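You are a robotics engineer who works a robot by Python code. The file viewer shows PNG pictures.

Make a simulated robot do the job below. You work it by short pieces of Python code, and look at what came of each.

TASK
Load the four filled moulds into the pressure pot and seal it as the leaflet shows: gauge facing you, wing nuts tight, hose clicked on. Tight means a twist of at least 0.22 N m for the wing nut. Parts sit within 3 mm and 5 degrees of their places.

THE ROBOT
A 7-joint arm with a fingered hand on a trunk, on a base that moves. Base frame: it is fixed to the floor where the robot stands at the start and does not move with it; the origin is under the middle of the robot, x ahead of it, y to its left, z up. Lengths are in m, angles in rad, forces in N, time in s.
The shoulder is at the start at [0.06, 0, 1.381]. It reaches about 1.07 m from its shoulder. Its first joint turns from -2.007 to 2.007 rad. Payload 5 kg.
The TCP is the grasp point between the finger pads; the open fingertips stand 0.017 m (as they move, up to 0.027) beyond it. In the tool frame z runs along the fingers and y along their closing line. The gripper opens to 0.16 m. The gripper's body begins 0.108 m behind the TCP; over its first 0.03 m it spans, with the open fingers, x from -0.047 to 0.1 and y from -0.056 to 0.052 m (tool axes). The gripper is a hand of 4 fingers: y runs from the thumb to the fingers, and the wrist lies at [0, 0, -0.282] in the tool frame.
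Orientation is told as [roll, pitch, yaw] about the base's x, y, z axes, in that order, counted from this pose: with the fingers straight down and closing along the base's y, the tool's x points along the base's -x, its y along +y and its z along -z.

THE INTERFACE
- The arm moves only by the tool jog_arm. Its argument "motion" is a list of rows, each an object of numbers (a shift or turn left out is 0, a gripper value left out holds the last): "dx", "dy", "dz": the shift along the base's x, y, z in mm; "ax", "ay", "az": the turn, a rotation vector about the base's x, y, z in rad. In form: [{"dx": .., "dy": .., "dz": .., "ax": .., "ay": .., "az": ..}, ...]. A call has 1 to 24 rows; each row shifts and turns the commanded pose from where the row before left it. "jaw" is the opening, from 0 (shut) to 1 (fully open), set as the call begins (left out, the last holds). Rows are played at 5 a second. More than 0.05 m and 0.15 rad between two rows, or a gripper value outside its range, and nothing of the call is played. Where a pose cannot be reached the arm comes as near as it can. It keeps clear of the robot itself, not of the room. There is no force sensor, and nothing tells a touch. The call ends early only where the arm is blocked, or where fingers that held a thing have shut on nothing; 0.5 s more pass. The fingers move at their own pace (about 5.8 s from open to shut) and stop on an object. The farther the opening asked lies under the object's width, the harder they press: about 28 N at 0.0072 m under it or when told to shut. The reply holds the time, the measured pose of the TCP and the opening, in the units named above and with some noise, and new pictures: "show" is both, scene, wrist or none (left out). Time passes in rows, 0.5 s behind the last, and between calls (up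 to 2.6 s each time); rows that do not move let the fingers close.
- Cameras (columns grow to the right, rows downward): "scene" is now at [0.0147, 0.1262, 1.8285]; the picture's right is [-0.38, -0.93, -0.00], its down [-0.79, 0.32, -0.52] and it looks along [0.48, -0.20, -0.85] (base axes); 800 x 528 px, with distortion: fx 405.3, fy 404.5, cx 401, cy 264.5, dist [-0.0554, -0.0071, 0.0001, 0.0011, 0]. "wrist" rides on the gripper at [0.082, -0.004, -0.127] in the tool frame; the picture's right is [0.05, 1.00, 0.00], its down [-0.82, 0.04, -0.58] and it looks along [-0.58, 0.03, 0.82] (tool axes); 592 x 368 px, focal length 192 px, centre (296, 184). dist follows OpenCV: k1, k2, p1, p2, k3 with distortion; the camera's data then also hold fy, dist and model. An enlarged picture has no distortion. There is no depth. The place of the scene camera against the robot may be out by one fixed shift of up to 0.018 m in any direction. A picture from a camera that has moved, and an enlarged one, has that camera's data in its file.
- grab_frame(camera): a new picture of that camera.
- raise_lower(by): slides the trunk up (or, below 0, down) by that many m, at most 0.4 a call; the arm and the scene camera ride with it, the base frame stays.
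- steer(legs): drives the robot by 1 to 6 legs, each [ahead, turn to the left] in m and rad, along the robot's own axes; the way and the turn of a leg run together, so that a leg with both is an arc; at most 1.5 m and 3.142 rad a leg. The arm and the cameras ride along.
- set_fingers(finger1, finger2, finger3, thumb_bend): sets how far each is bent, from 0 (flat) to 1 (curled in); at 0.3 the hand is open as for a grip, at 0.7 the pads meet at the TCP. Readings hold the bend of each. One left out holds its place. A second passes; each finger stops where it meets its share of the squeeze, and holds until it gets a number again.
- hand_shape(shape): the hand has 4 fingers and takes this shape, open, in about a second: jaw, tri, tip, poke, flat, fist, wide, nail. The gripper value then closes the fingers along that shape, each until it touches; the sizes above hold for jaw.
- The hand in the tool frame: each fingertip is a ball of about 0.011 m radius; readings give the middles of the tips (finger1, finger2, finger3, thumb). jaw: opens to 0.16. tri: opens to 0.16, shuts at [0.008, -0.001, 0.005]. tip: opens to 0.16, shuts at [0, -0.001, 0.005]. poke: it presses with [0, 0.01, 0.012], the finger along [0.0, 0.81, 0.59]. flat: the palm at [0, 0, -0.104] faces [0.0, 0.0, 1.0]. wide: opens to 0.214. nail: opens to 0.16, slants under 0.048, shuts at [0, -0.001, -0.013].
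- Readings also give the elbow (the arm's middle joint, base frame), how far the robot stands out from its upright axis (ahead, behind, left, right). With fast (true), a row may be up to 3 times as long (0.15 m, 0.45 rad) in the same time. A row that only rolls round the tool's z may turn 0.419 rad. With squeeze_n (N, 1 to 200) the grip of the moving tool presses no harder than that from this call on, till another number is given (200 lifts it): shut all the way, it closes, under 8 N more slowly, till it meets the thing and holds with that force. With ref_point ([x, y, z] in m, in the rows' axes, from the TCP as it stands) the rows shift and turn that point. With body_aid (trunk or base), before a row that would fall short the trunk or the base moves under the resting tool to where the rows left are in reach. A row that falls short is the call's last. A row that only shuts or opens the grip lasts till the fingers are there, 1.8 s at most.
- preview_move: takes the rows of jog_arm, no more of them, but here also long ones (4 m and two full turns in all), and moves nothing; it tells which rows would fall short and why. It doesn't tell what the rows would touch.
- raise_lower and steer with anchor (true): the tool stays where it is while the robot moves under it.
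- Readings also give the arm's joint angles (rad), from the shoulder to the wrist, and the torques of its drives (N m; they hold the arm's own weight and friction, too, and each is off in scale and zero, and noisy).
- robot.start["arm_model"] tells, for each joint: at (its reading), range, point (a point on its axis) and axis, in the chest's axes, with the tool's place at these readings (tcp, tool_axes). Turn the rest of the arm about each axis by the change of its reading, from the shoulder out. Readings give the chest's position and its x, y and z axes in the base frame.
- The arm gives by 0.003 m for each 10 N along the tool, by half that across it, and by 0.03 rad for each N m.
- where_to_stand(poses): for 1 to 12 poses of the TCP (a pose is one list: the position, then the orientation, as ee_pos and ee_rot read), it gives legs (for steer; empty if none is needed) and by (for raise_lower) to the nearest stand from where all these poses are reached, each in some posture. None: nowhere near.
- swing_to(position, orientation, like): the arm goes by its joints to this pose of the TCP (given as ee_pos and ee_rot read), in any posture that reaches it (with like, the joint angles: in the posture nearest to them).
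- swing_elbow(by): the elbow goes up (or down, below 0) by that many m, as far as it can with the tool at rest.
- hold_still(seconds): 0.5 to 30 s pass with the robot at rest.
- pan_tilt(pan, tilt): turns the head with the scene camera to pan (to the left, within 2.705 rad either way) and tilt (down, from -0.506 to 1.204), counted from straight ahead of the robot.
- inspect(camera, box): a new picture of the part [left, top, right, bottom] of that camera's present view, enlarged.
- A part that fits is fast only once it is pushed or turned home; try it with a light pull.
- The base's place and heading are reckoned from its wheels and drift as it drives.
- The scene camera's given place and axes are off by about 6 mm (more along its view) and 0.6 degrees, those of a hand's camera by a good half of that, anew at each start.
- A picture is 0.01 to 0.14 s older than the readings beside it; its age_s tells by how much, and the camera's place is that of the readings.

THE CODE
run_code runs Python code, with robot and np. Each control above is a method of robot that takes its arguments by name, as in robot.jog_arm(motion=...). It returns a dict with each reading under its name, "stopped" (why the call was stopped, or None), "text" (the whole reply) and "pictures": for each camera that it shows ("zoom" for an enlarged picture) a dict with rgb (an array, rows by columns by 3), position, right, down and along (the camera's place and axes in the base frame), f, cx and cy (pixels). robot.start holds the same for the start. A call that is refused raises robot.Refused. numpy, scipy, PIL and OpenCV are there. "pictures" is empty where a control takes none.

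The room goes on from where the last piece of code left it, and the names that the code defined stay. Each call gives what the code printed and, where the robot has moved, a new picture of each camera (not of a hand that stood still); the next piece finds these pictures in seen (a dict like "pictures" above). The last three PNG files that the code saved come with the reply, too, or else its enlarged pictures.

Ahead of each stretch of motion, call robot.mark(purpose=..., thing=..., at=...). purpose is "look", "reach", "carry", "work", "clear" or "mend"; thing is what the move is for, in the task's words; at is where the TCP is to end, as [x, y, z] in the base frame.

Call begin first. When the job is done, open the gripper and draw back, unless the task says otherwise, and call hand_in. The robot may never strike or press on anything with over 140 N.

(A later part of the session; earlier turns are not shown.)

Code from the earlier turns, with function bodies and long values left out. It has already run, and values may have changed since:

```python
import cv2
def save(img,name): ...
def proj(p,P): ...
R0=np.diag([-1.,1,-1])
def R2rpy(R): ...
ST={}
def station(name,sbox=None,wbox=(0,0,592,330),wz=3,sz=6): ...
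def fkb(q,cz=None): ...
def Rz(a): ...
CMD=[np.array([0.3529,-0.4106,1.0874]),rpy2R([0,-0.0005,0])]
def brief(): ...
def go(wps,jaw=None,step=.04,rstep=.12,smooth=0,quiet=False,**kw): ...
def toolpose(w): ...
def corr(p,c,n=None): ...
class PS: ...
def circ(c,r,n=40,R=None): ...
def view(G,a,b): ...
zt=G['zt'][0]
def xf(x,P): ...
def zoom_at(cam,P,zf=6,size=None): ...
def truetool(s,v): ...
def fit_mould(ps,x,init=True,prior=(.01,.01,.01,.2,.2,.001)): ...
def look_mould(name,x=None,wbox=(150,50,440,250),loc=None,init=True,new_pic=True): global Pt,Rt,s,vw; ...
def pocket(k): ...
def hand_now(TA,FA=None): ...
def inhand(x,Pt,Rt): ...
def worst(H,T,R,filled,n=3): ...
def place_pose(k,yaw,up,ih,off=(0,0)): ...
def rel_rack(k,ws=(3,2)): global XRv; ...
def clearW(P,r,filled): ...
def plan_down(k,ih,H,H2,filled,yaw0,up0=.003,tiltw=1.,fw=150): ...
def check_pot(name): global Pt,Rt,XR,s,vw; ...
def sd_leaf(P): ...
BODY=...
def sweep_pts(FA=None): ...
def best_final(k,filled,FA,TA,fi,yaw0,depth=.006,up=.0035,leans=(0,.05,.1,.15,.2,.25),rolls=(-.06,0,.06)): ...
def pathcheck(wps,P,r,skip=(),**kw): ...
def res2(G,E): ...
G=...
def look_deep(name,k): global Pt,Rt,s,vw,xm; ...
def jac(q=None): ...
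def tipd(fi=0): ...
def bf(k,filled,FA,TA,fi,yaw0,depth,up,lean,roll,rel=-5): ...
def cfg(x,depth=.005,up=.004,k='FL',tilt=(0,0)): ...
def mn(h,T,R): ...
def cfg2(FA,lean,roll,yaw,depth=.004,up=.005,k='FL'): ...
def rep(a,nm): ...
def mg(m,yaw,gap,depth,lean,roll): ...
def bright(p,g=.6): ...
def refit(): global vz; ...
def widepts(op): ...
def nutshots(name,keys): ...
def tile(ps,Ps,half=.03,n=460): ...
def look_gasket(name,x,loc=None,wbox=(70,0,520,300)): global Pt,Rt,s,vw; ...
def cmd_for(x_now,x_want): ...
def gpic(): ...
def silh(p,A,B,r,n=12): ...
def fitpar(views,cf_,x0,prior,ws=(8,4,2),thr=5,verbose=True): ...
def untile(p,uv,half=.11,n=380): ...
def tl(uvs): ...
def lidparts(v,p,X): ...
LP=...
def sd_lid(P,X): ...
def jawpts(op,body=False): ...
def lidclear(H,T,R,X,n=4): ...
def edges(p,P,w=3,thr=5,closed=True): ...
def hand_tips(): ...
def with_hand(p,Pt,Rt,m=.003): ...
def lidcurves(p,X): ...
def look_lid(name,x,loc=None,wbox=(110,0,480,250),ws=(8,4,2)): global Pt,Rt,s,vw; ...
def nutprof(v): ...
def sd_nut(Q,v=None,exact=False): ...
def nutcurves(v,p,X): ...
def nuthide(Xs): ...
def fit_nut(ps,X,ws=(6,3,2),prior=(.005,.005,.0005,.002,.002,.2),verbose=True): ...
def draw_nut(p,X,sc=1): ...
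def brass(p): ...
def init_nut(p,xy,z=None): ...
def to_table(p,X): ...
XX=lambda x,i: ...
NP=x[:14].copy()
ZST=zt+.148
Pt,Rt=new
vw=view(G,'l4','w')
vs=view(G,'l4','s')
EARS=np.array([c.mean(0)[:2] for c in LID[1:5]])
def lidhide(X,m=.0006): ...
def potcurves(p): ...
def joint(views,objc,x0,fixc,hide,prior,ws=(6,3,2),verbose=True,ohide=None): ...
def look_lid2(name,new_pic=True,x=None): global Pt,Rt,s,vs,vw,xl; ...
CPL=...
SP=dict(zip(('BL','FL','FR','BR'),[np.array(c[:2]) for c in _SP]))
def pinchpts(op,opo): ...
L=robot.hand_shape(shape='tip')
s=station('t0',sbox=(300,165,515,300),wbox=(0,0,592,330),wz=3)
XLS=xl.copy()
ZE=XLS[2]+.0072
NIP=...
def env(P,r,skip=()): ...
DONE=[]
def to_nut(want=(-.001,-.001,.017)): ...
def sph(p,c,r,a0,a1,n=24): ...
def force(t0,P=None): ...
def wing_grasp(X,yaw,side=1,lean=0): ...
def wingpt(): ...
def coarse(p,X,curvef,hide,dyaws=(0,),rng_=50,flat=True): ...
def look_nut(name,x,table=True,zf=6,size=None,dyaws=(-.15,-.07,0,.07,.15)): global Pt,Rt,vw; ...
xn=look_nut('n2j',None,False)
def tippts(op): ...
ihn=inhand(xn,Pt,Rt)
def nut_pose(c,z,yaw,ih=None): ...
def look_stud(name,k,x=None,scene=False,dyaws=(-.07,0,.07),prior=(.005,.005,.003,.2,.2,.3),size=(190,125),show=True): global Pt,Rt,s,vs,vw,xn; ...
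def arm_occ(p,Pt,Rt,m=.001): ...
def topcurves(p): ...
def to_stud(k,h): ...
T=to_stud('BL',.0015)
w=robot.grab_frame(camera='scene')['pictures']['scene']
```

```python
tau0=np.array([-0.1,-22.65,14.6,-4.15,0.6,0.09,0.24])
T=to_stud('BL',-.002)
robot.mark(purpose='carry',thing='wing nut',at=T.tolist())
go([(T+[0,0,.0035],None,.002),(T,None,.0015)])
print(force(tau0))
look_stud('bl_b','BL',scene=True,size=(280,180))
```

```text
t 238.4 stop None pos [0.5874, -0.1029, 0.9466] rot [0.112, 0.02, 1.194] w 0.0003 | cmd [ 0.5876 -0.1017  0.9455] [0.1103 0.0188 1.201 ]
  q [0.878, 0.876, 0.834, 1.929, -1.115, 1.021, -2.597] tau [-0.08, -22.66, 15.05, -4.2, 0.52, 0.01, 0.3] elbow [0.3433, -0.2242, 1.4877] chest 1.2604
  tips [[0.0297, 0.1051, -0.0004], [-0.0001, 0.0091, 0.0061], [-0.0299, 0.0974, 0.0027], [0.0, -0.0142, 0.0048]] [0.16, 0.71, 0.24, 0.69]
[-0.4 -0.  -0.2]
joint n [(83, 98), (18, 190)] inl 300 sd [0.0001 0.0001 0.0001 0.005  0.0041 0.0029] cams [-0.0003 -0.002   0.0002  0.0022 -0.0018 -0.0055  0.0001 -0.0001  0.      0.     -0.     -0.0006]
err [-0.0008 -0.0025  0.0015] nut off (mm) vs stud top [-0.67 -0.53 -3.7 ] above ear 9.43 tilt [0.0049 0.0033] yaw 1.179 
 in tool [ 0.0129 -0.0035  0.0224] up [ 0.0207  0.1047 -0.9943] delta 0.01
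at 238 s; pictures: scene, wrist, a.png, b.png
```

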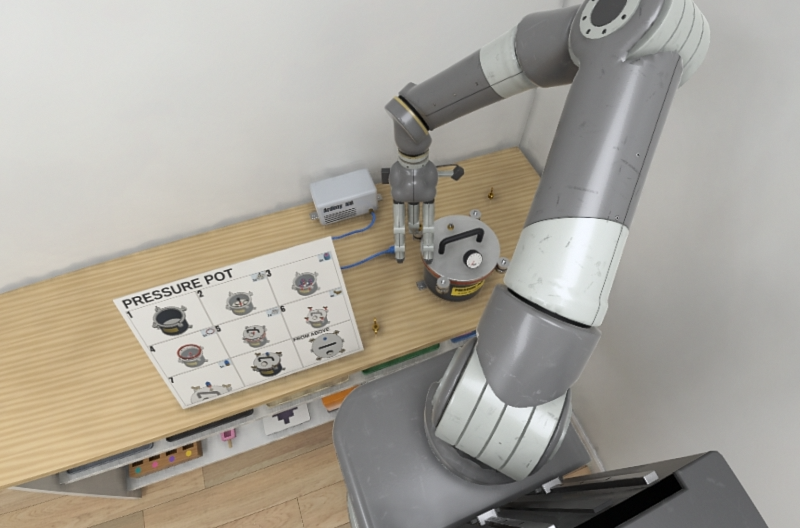

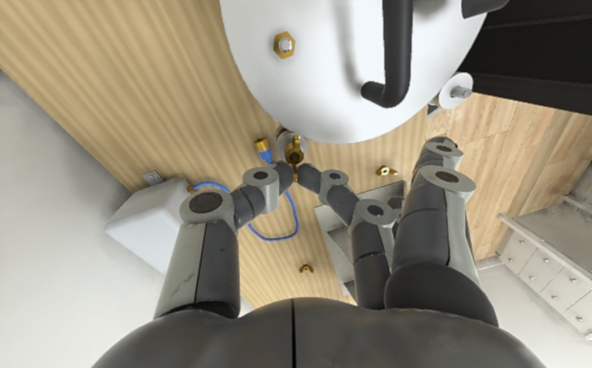

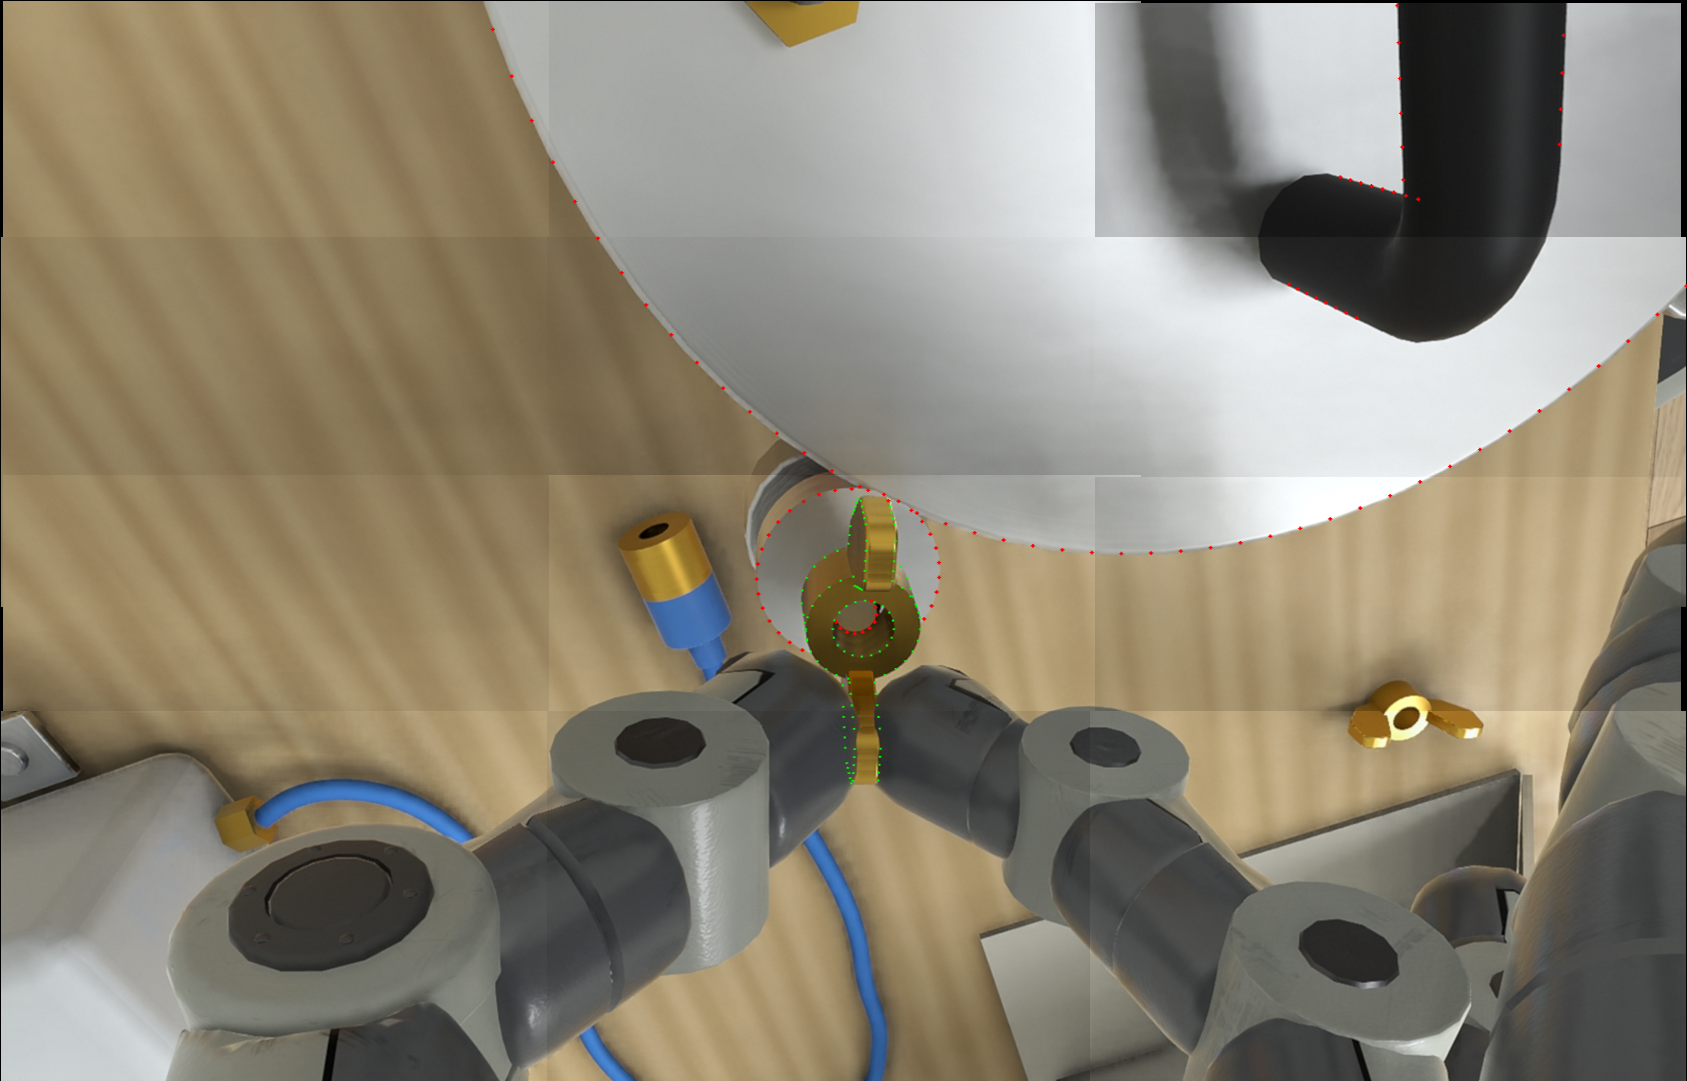

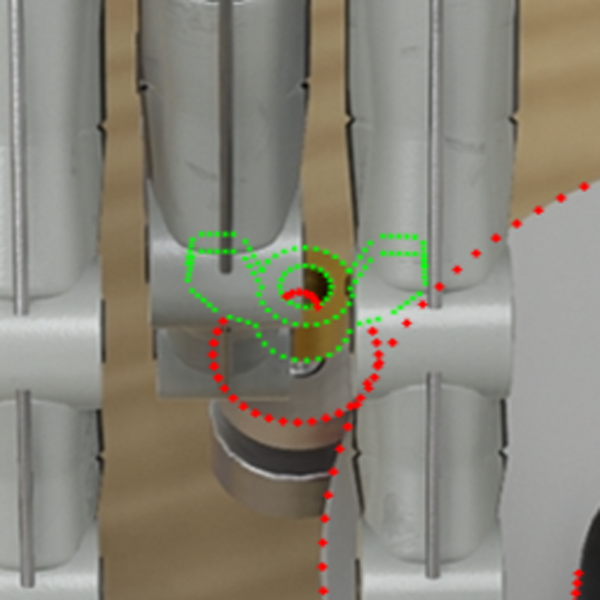

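```python
T=CMD[0]+[.0005,.0004,-.0035]
robot.mark(purpose='carry',thing='wing nut',at=T.tolist())
go([(T,None,.0012)])
print(force(tau0))
look_stud('bl_c','BL',scene=True,size=(280,180))
```

```text
t 239.1 stop None pos [0.588, -0.1022, 0.943] rot [0.112, 0.02, 1.194] w 0.0003 | cmd [ 0.5881 -0.1013  0.942 ] [0.1103 0.0188 1.201 ]
  q [0.871, 0.883, 0.829, 1.923, -1.119, 1.018, -2.594] tau [-0.65, -22.55, 14.75, -4.42, 0.56, 0.02, 0.28] elbow [0.3481, -0.22, 1.4867] chest 1.2604
  tips [[0.0297, 0.1051, -0.0004], [-0.0001, 0.0091, 0.0061], [-0.0299, 0.0974, 0.0027], [0.0, -0.0142, 0.0048]] [0.16, 0.71, 0.24, 0.69]
[-0.4 -0.2  0.1]
joint n [(73, 101), (21, 188)] inl 310 sd [0.0001 0.0001 0.0001 0.0042 0.0036 0.0026] cams [-0.0001 -0.0008  0.0004  0.0003 -0.0007 -0.0046  0.0002 -0.0001  0.0001 -0.     -0.     -0.0002]
err [ 0.0001 -0.0025  0.0016] nut off (mm) vs stud top [ 0.26 -0.36 -6.76] above ear 6.36 tilt [-0.0131  0.0055] yaw 1.158 
 in tool [ 0.0132 -0.0031  0.0222] up [ 0.0077  0.1105 -0.9938] delta 0.032
at 239 s; pictures: scene, wrist, a.png, b.png
```

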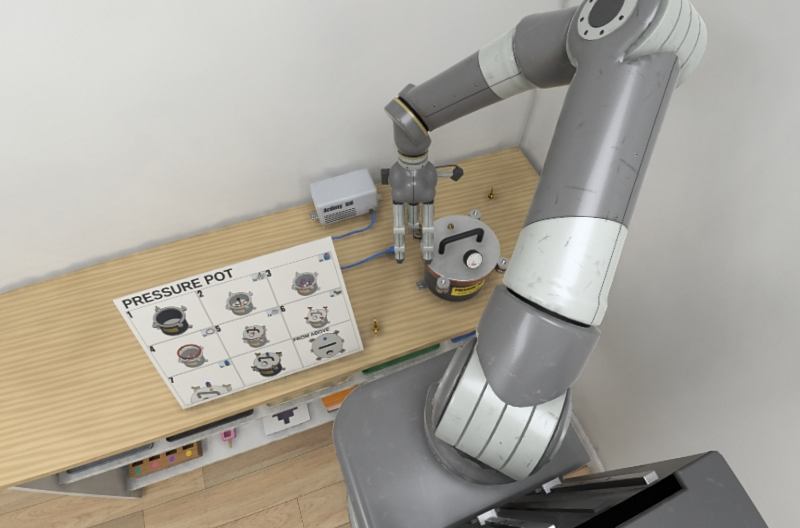

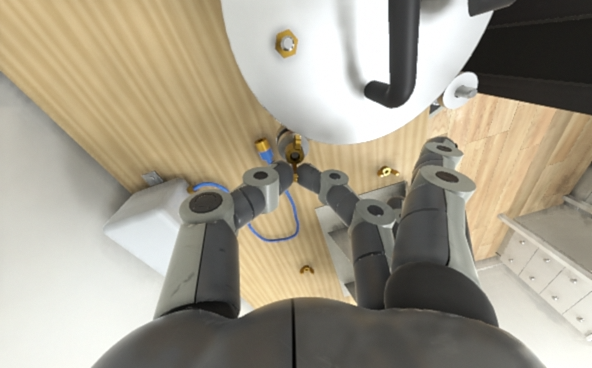

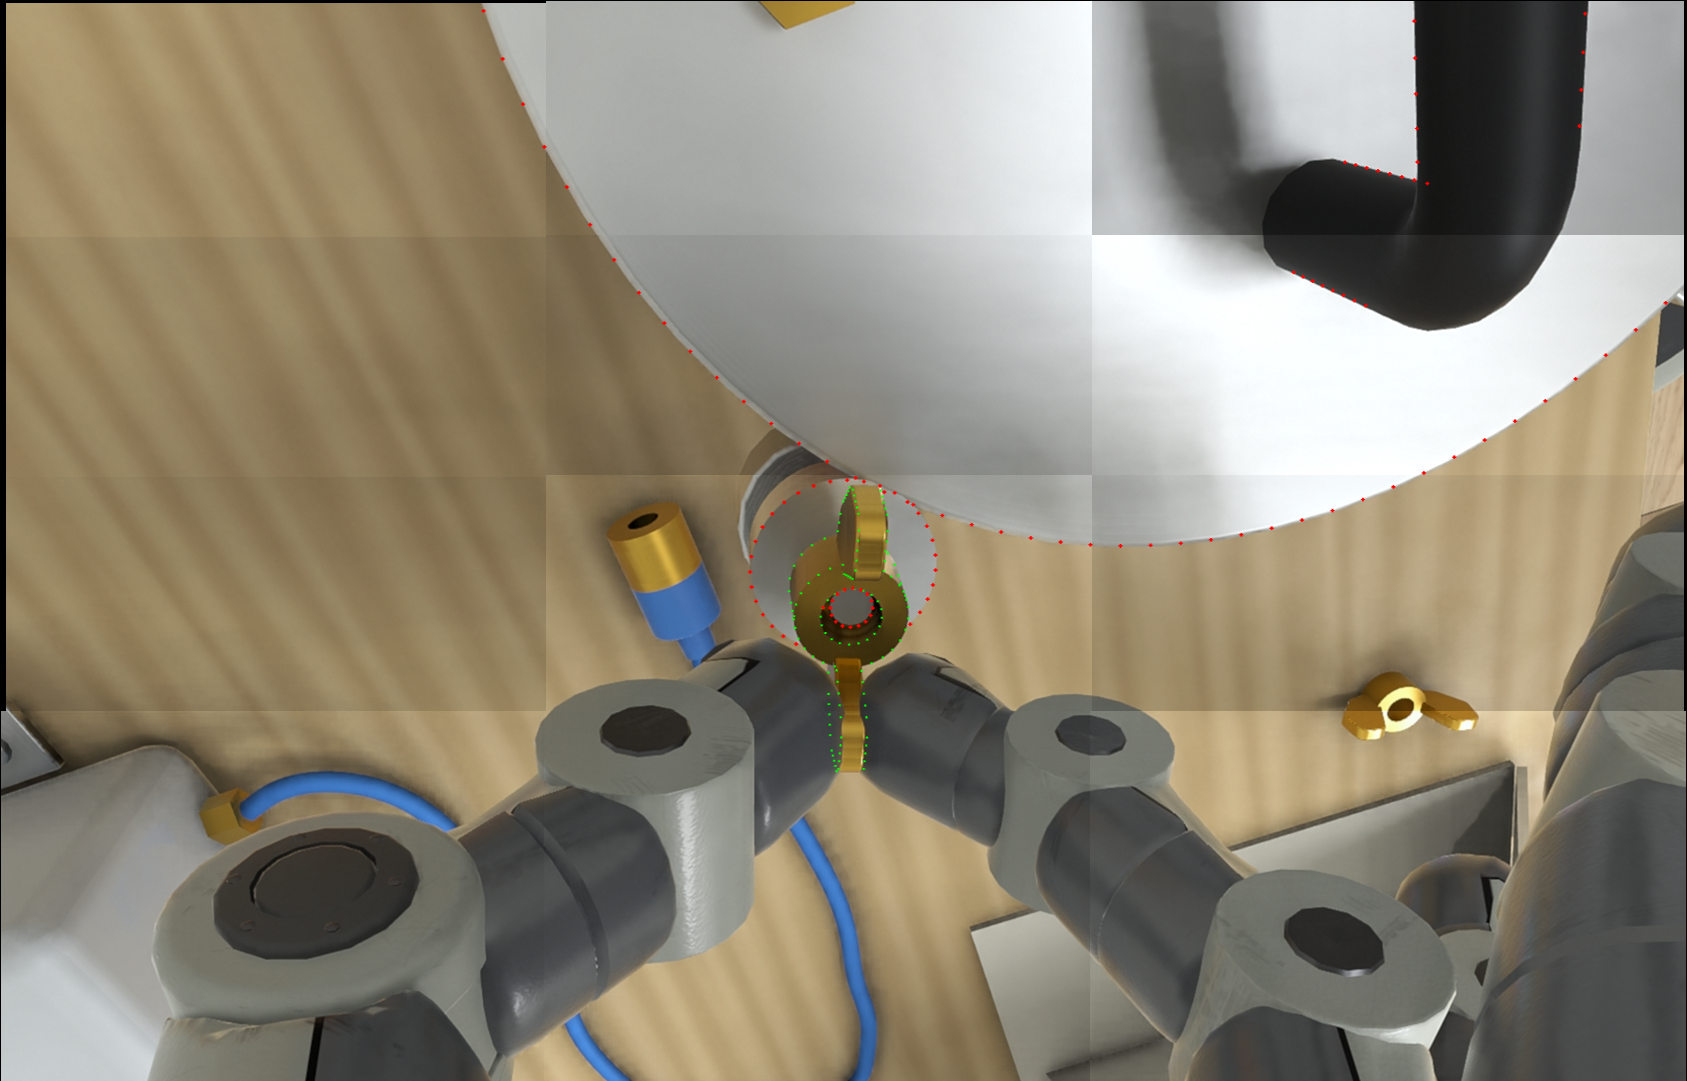

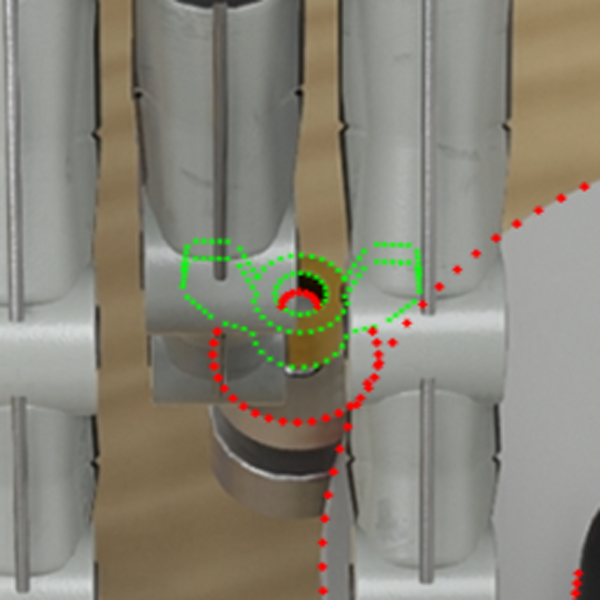

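```python
T=CMD[0]+[-.0002,.0002,-.002]
go([(T,None,.001),(T,None)])
print(force(tau0))
look_stud('bl_d','BL',scene=True,size=(280,180))
```

```text
t 240.0 stop None pos [0.5864, -0.1037, 0.9425] rot [0.11, 0.02, 1.194] w 0.0 | cmd [ 0.5879 -0.1011  0.94  ] [0.1103 0.0188 1.201 ]
  q [0.871, 0.885, 0.827, 1.925, -1.121, 1.012, -2.59] tau [-0.39, -22.43, 14.41, -4.28, 0.56, -0.19, 0.2] elbow [0.3505, -0.2247, 1.485] chest 1.2605
  tips [[0.0297, 0.1051, -0.0004], [-0.0001, 0.0091, 0.0061], [-0.0299, 0.0974, 0.0027], [-0.0004, -0.0133, 0.0038]] [0.16, 0.71, 0.24, 0.69]
[-0.9 -0.2  1.5]
joint n [(87, 100), (20, 195)] inl 309 sd [0.0001 0.0001 0.0001 0.006  0.0045 0.0025] cams [-0.0008 -0.001   0.0001 -0.0002  0.0003 -0.0035  0.0002 -0.0001  0.0001 -0.     -0.     -0.0005]
err [-0.0002 -0.0027  0.0022] nut off (mm) vs stud top [-0.09 -0.24 -8.08] above ear 5.05 tilt [-0.0004 -0.0011] yaw 1.169 
 in tool [ 0.013  -0.0031  0.0221] up [ 0.0213  0.1104 -0.9937] delta 0.021
at 240 s; pictures: scene, wrist, a.png, b.png
```

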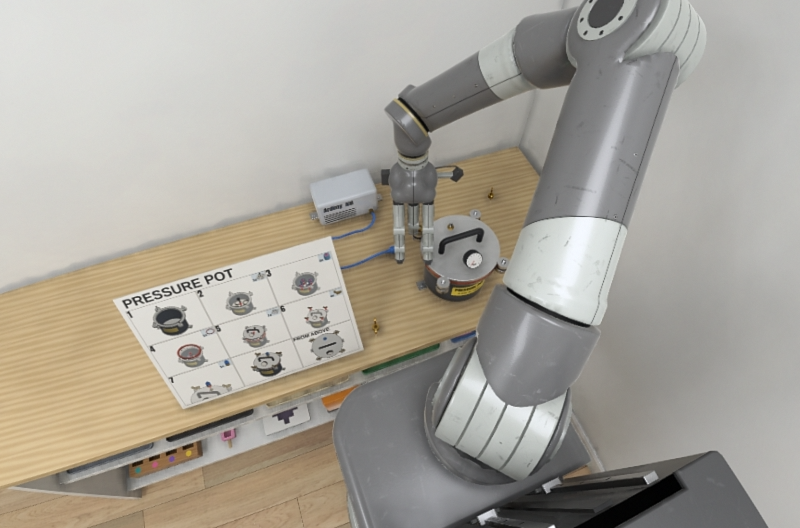

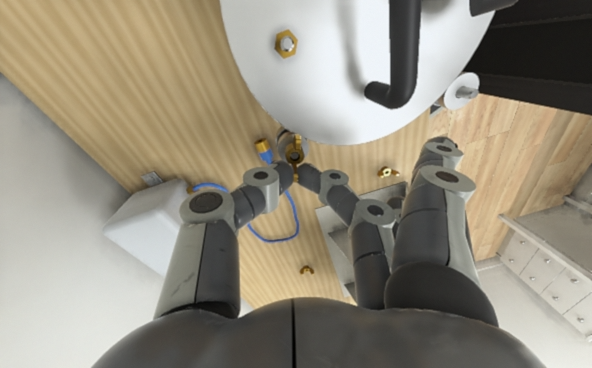

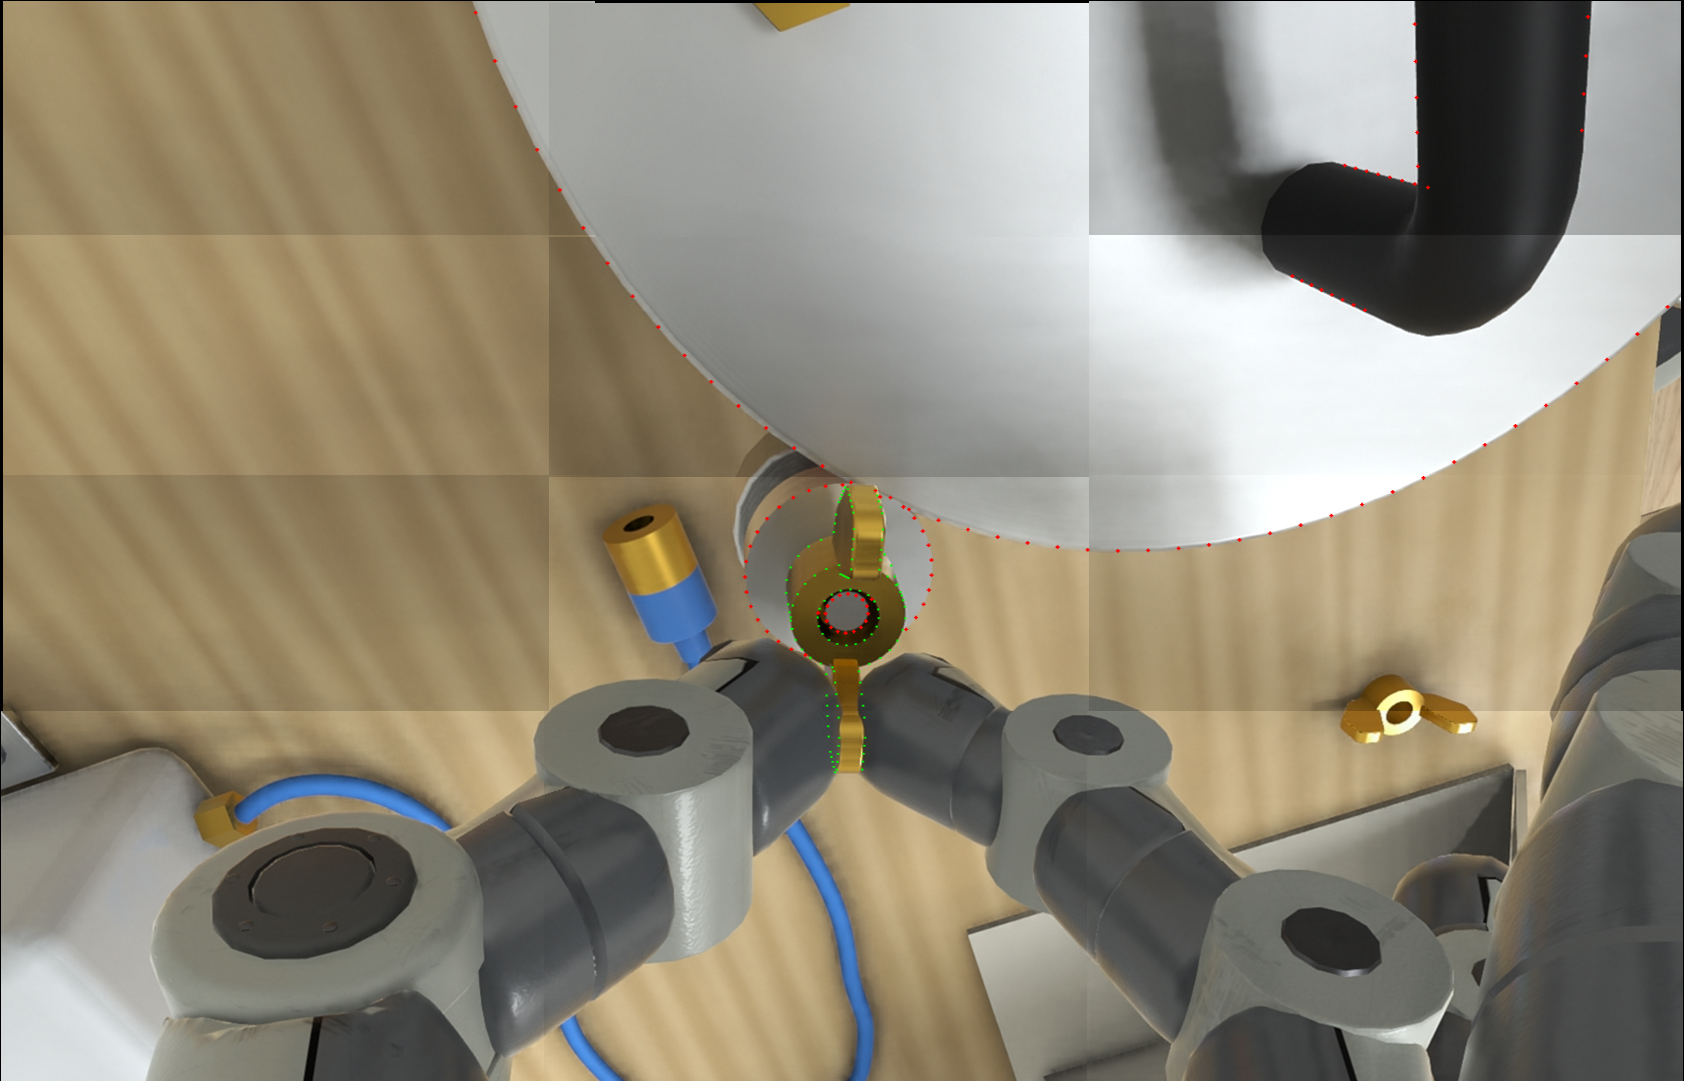

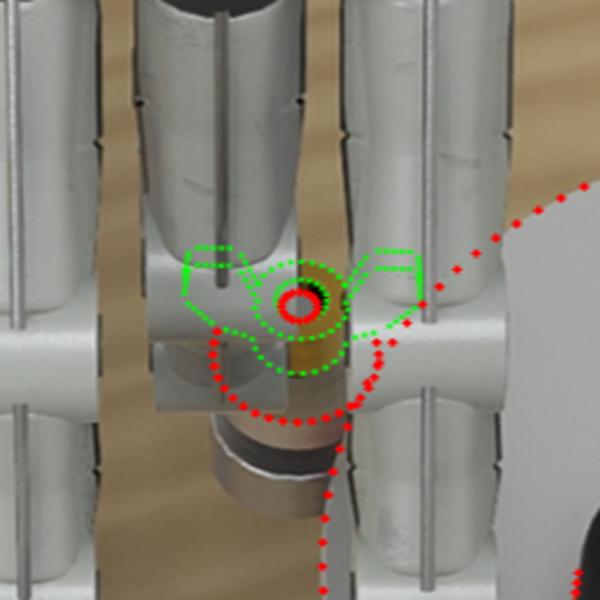

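```python
def turn_wps(c,dyaw,dz,step=.14):
    # rotate the commanded pose about a vertical axis through c (commanded coordinates)
    n=max(1,int(np.ceil(abs(dyaw)/step)));W=[]
    for f in np.arange(1,n+1)/n:
        R=Rz(dyaw*f);c3=np.r_[c[:2],0];W.append((c3+R@(CMD[0]-c3)+[0,0,dz*f],R@CMD[1]))
    return W
def cmd_axis(): return CMD[0]+(xn[:3]-Pt)
W=turn_wps(cmd_axis(),-1.4,-.0007)
robot.mark(purpose='work',thing='wing nut',at=W[-1][0].tolist())
go(W,step=1,rstep=.145)
print(force(tau0))
look_stud('bl_e','BL',scene=True,size=(280,180))
```

```text
t 242.4 stop None pos [0.5978, -0.1166, 0.9408] rot [0.108, 0.017, -0.196] w 0.0 | cmd [ 0.5969 -0.116   0.9393] [ 0.1103  0.0188 -0.199 ]
  q [0.852, 0.789, 0.674, 1.963, -0.813, 0.744, -1.37] tau [0.18, -20.67, 10.78, -3.07, 0.58, -0.25, 0.32] elbow [0.332, -0.208, 1.5131] chest 1.2603
  tips [[0.0297, 0.1051, -0.0004], [-0.0001, 0.0091, 0.0061], [-0.0299, 0.0974, 0.0027], [-0.0004, -0.0133, 0.0038]] [0.16, 0.7, 0.24, 0.69]
[-0.9  1.   9.1]
joint n [(63, 88), (75, 229)] inl 332 sd [0.0001 0.0001 0.0002 0.0064 0.0068 0.0044] cams [ 0.0004  0.      0.0012  0.0012  0.0012  0.0009  0.0002 -0.0001  0.0001  0.0001 -0.     -0.0005]
err [-0.0002 -0.0005  0.0025] nut off (mm) vs stud top [-0.3  -0.51 -8.12] above ear 5.00 tilt [-0.036  -0.0011] yaw -0.238 
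 in tool [ 0.0128 -0.0054  0.0214] up [ 0.0256  0.1422 -0.9895] delta 0.041
at 242 s; pictures: scene, wrist, a.png, b.png
```

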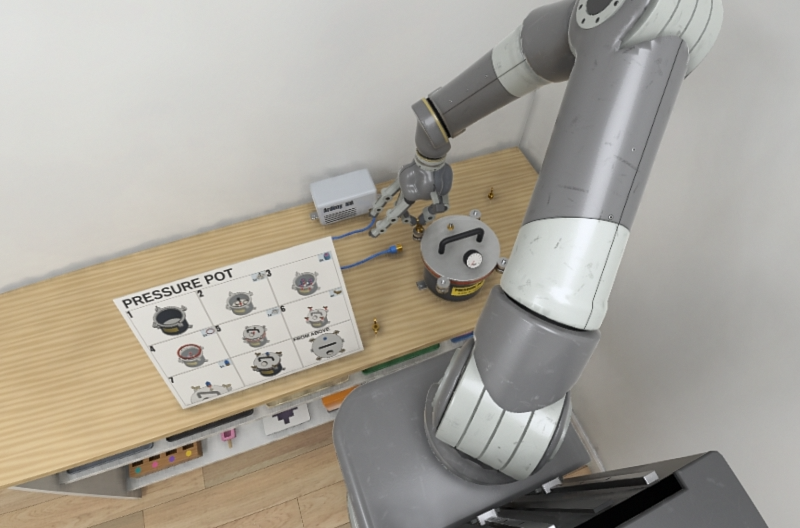

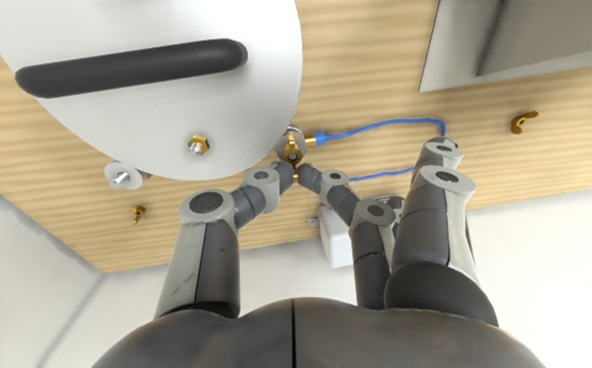

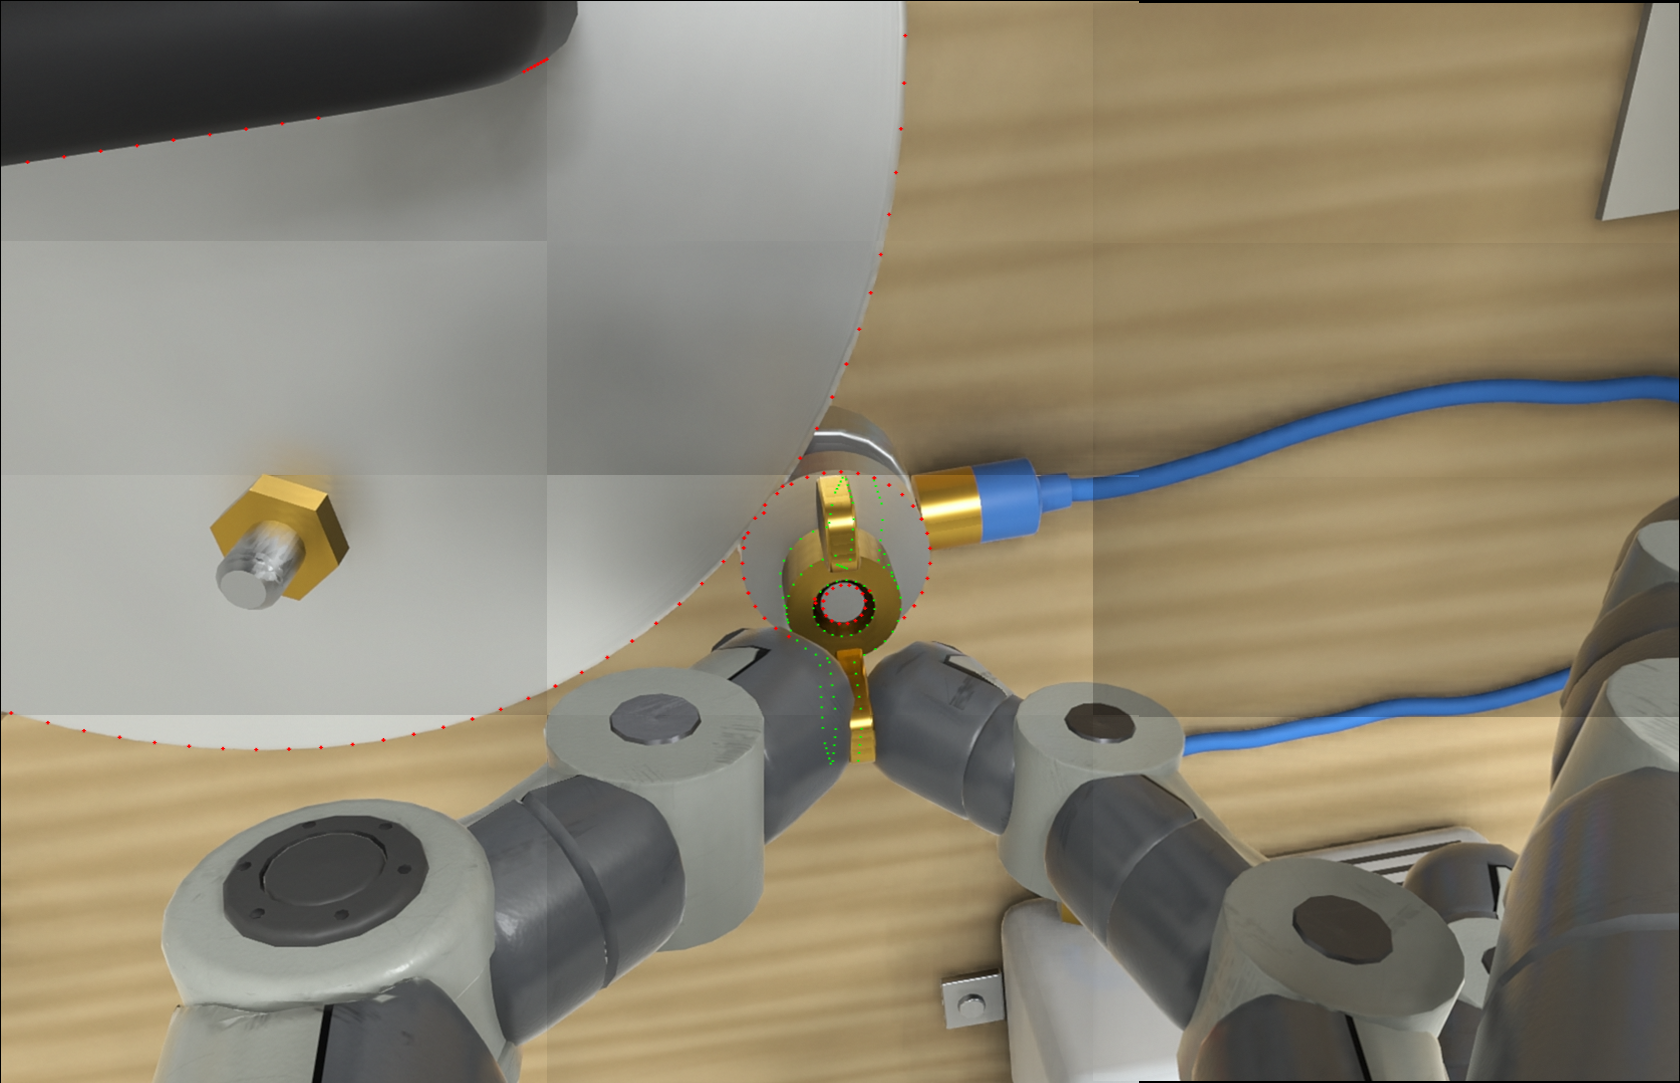

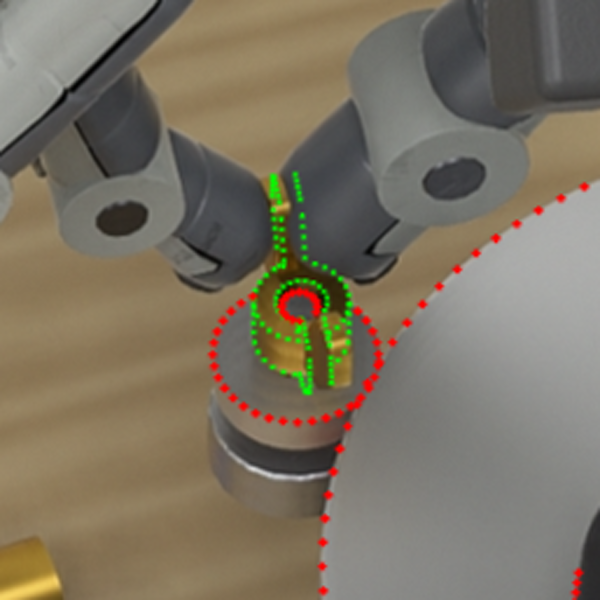

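```python
def edgescore(p,x):
    if '_g' not in p:
        im=cv2.GaussianBlur(p['rgb'].astype(np.float32),(0,0),1.5);p['_g']=(cv2.Sobel(im,-1,1,0)/8,cv2.Sobel(im,-1,0,1)/8)
    gx,gy=p['_g'];h,w=gx.shape[:2];U=[];N=[];PP=[]
    for c in nutcurves(NP,p,x):
        P=xf(x,c);u=proj(p,P);t=np.gradient(u,axis=0);t/=np.linalg.norm(t,axis=1)[:,None]+1e-9;U.append(u);N.append(np.c_[t[:,1],-t[:,0]]);PP.append(P)
    ok=~nuthide([x])(p,np.vstack(PP));U=np.vstack(U)[ok];N=np.vstack(N)[ok];Q=U.round().astype(int);ix=np.clip(Q[:,0],4,w-5);iy=np.clip(Q[:,1],4,h-5)
    return np.minimum(np.linalg.norm(gx[iy,ix]*N[:,0,None]+gy[iy,ix]*N[:,1,None],axis=1),8).mean()
TURN=[]
def look_on(name,k,scene=True,yaws=None,z=None,size=(280,180),pics=True):
    global vw,vs,Pt,Rt,xn,s
    ref=robot.grab_frame(camera='wrist')['pictures']['wrist'];new=toolpose(ref);z=xn[2] if z is None else z
    u,v=proj(corr(ref,G['cw']),np.r_[SP[k],ZE+.01])[0];u=np.clip(u,size[0]/2,592-size[0]/2);v0=np.clip(v-size[1]*.55,0,368-size[1]);s=station(name,wbox=(u-size[0]/2,v0,u+size[0]/2,v0+size[1]),wz=6)
    V=[with_hand(view(G,name,'w'),*new,.0005)]
    if scene: V.append(arm_occ(zoom_at('scene',[*SP[k],ZE]),*new))
    y0=R2rpy(new[1])[2];yaws=y0+np.arange(-1.56,1.6,.04) if yaws is None else yaws
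    x=np.r_[SP[k],z,0,0,y0];hubc=lambda p,x:nutcurves(NP,p,x)[:2]
    x,V=joint(V,hubc,x,topcurves,lambda x:nuthide([x]),(.0002,.0002,.002,.002,.002,.001),ws=(14,8,4),verbose=False)
    sc=[sum(edgescore(p,np.r_[x[:5],y]) for p in V) for y in yaws];x[5]=yaws[int(np.argmax(sc))];n0=V[0]['n']
    x,V=joint(V,lambda p,x:nutcurves(NP,p,x),np.r_[SP[k],x[2],0,0,x[5]],topcurves,lambda x:nuthide([x]),(.0005,.0005,.002,.02,.02,.1),ws=(5,3,2),verbose=False)
    vw=V[0];xn=x;Pt,Rt=truetool(s,dict(n=n0+vw['n']));s.update(xn=xn,T=(Pt,Rt),v=vw,vs=V[-1]);dl=(R2rpy(Rt)[2]-x[5]+np.pi/2)%np.pi-np.pi/2
    print('err',Pt-CMD[0],'nut off',((x[:2]-SP[k])*1000).round(2),'above ear %.2f'%((x[2]-ZE)*1000),'tilt',x[3:5],'yaw %.3f'%x[5],'| in tool',Rt.T@(x[:3]-Pt),'hand-nut %.3f'%dl,'cmd-hand %.3f'%(R2rpy(CMD[1]@Rt.T@R0)[2]))
    TURN.append(dict(k=k,name=name,x=x.copy(),err=Pt-CMD[0],yaw=R2rpy(CMD[1])[2],tau=L['joint torques'],q=L['joint angles']))
    if pics:
        ims=[draw_nut(v,x) for v in V];save(tile(ims,[[*SP[k],ZE+.015]]*len(ims),.04,500),'a.png')
look_on('bl_e','BL')
NIP['bl_e']=vw;CPL['bl_e']=vw;CPL['bl_d']=ST['bl_d']['v'];NIP['bl_a']=ST['bl_a']['v']
```

```text
err [-0.0002 -0.0004  0.0027] nut off [-0.37 -0.17] above ear 5.27 tilt [-0.0061 -0.0036] yaw -0.061 | in tool [ 0.0129 -0.0051  0.0214] hand-nut -0.137 cmd-hand -0.001
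at 242 s; pictures: a.png
```

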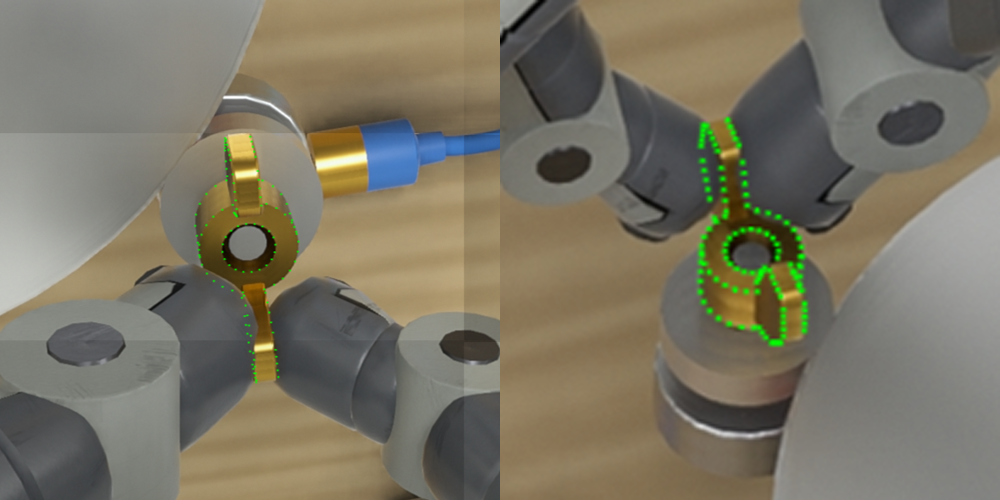

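```python
W=turn_wps(cmd_axis(),-1.4,-.0005)
robot.mark(purpose='work',thing='wing nut',at=W[-1][0].tolist())
go(W,step=1,rstep=.145)
look_on('bl_f','BL')
```

```text
t 244.7 stop None pos [0.5856, -0.1308, 0.9424] rot [0.115, 0.02, -1.606] w 0.0 | cmd [ 0.5857 -0.1295  0.9388] [ 0.1103  0.0188 -1.599 ]
  q [0.572, 0.614, 0.305, 2.108, -0.457, 0.412, -0.07] tau [-0.64, -21.4, 6.98, -4.57, 0.79, -0.68, 0.27] elbow [0.3378, -0.1251, 1.5554] chest 1.2599
  tips [[0.0297, 0.1051, -0.0004], [-0.0001, 0.0091, 0.0061], [-0.0299, 0.0974, 0.0027], [-0.0004, -0.0133, 0.0038]] [0.16, 0.7, 0.24, 0.69]
err [ 0.001  -0.0003  0.0026] nut off [ 0.07 -0.23] above ear 4.17 tilt [0.0036 0.0036] yaw -1.407 | in tool [ 0.0126 -0.0062  0.0218] hand-nut -0.201 cmd-hand 0.008
at 245 s; pictures: scene, wrist, a.png
```

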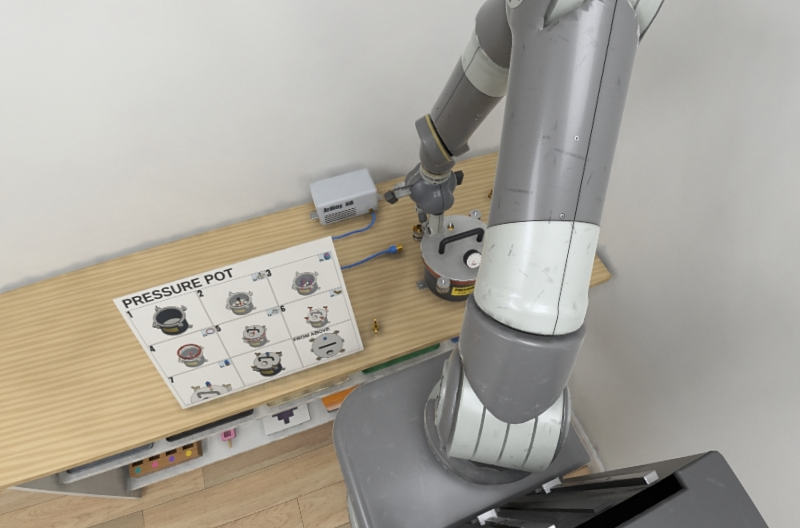

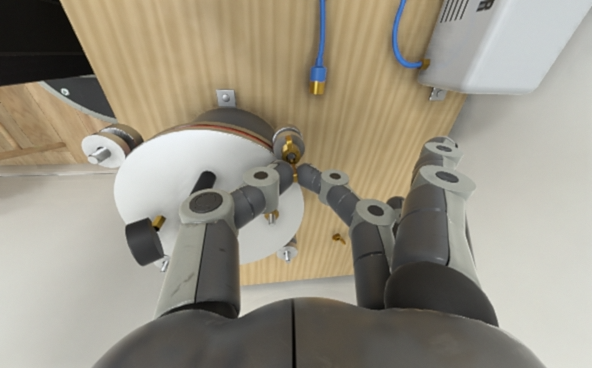

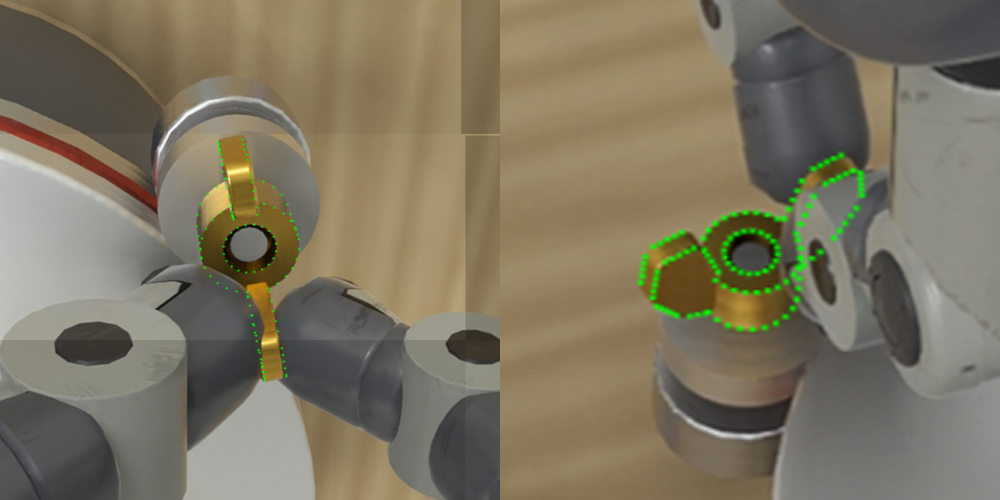

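```python
CPL['bl_f']=zoom_at('wrist',[.629,-.075,zt+.01]);CPL['bl_fs']=zoom_at('scene',[.629,-.075,zt+.01]);NIP['bl_f']=vw
W=turn_wps(cmd_axis(),-1.4,-.0006)
robot.mark(purpose='work',thing='wing nut',at=W[-1][0].tolist())
pathcheck(W,*tippts(0.002),skip=('studBL',))
```

```text
23 [(5, 'earBL', 0), (5, 'pot', 0), (12, 'handle', 0), (21, 'nipple', 21), (28, 'earBR', 16), (28, 'studBR', 16)]
at 245 s; pictures: 1500_zoom.png, 1501_zoom.png, 1503_zoom.png
```

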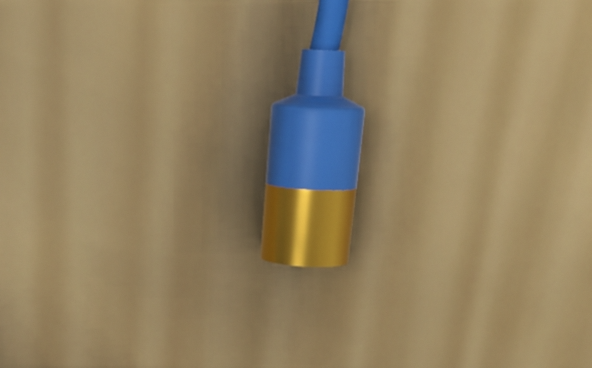

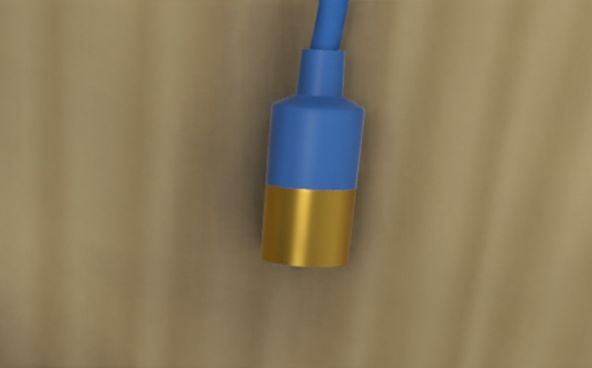

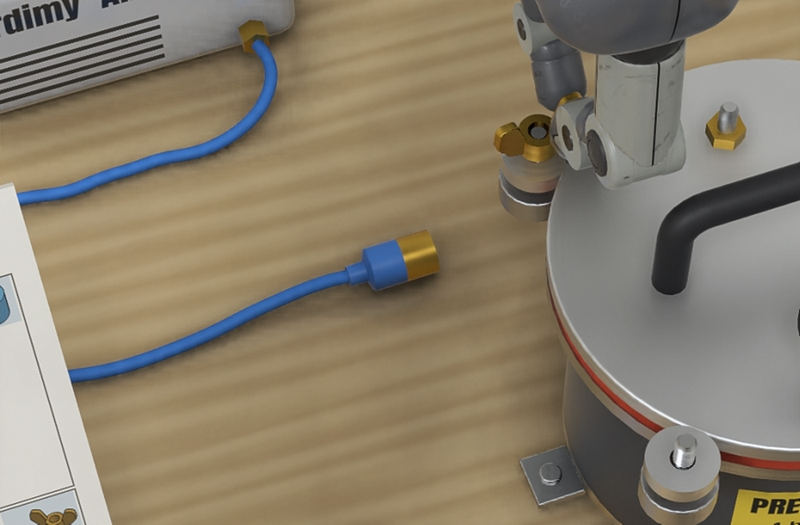

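```python
for d in(-1.6,-1.7,-1.8,-1.9):
    print(d,end=' ');pathcheck(turn_wps(cmd_axis(),d,-.0007)[-3:],*tippts(0.002),skip=('studBL','earBL','pot'))
W=turn_wps(cmd_axis(),-1.55,-.0007)
robot.mark(purpose='work',thing='wing nut',at=W[-1][0].tolist())
go(W,step=1,rstep=.145)
look_on('bl_g','BL')
```

```text
-1.6 19 [(9, 'handle', 18), (21, 'nipple', 13), (28, 'earBR', 11), (29, 'studBR', 10), (58, 'gauge', 17), (86, 'earFL', 1)]
-1.7 19 [(-1, 'handle', 18), (21, 'nipple', 12), (29, 'earBR', 10), (29, 'studBR', 10), (48, 'gauge', 17), (81, 'earFR', 18)]
-1.8 20 [(-9, 'handle', 19), (19, 'nipple', 18), (29, 'earBR', 10), (30, 'studBR', 10), (38, 'gauge', 19), (75, 'earFR', 18)]
-1.9 21 [(-15, 'handle', 19), (16, 'nipple', 19), (29, 'earBR', 10), (29, 'gauge', 20), (30, 'studBR', 10), (70, 'earFR', 19)]
t 247.4 stop None pos [0.5687, -0.1197, 0.9411] rot [0.107, 0.023, 3.128] w 0.0006 | cmd [ 0.5694 -0.1198  0.9381] [0.1103 0.0188 3.1342]
  q [-0.026, 0.607, -0.26, 2.112, 0.005, 0.463, 1.171] tau [-0.12, -19.42, -1.67, -6.75, 0.35, -1.06, 0.3] elbow [0.3739, -0.0012, 1.556] chest 1.261
  tips [[0.0297, 0.1051, -0.0004], [-0.0001, 0.0091, 0.0061], [-0.0299, 0.0974, 0.0027], [0.0, -0.0137, 0.0042]] [0.16, 0.71, 0.24, 0.69]
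err [ 0.0007 -0.0006  0.0026] nut off [ 0.07 -0.03] above ear 4.58 tilt [-0.0002 -0.0041] yaw 3.351 | in tool [ 0.0128 -0.0066  0.0207] hand-nut -0.221 cmd-hand 0.004
at 247 s; pictures: scene, wrist, a.png
```

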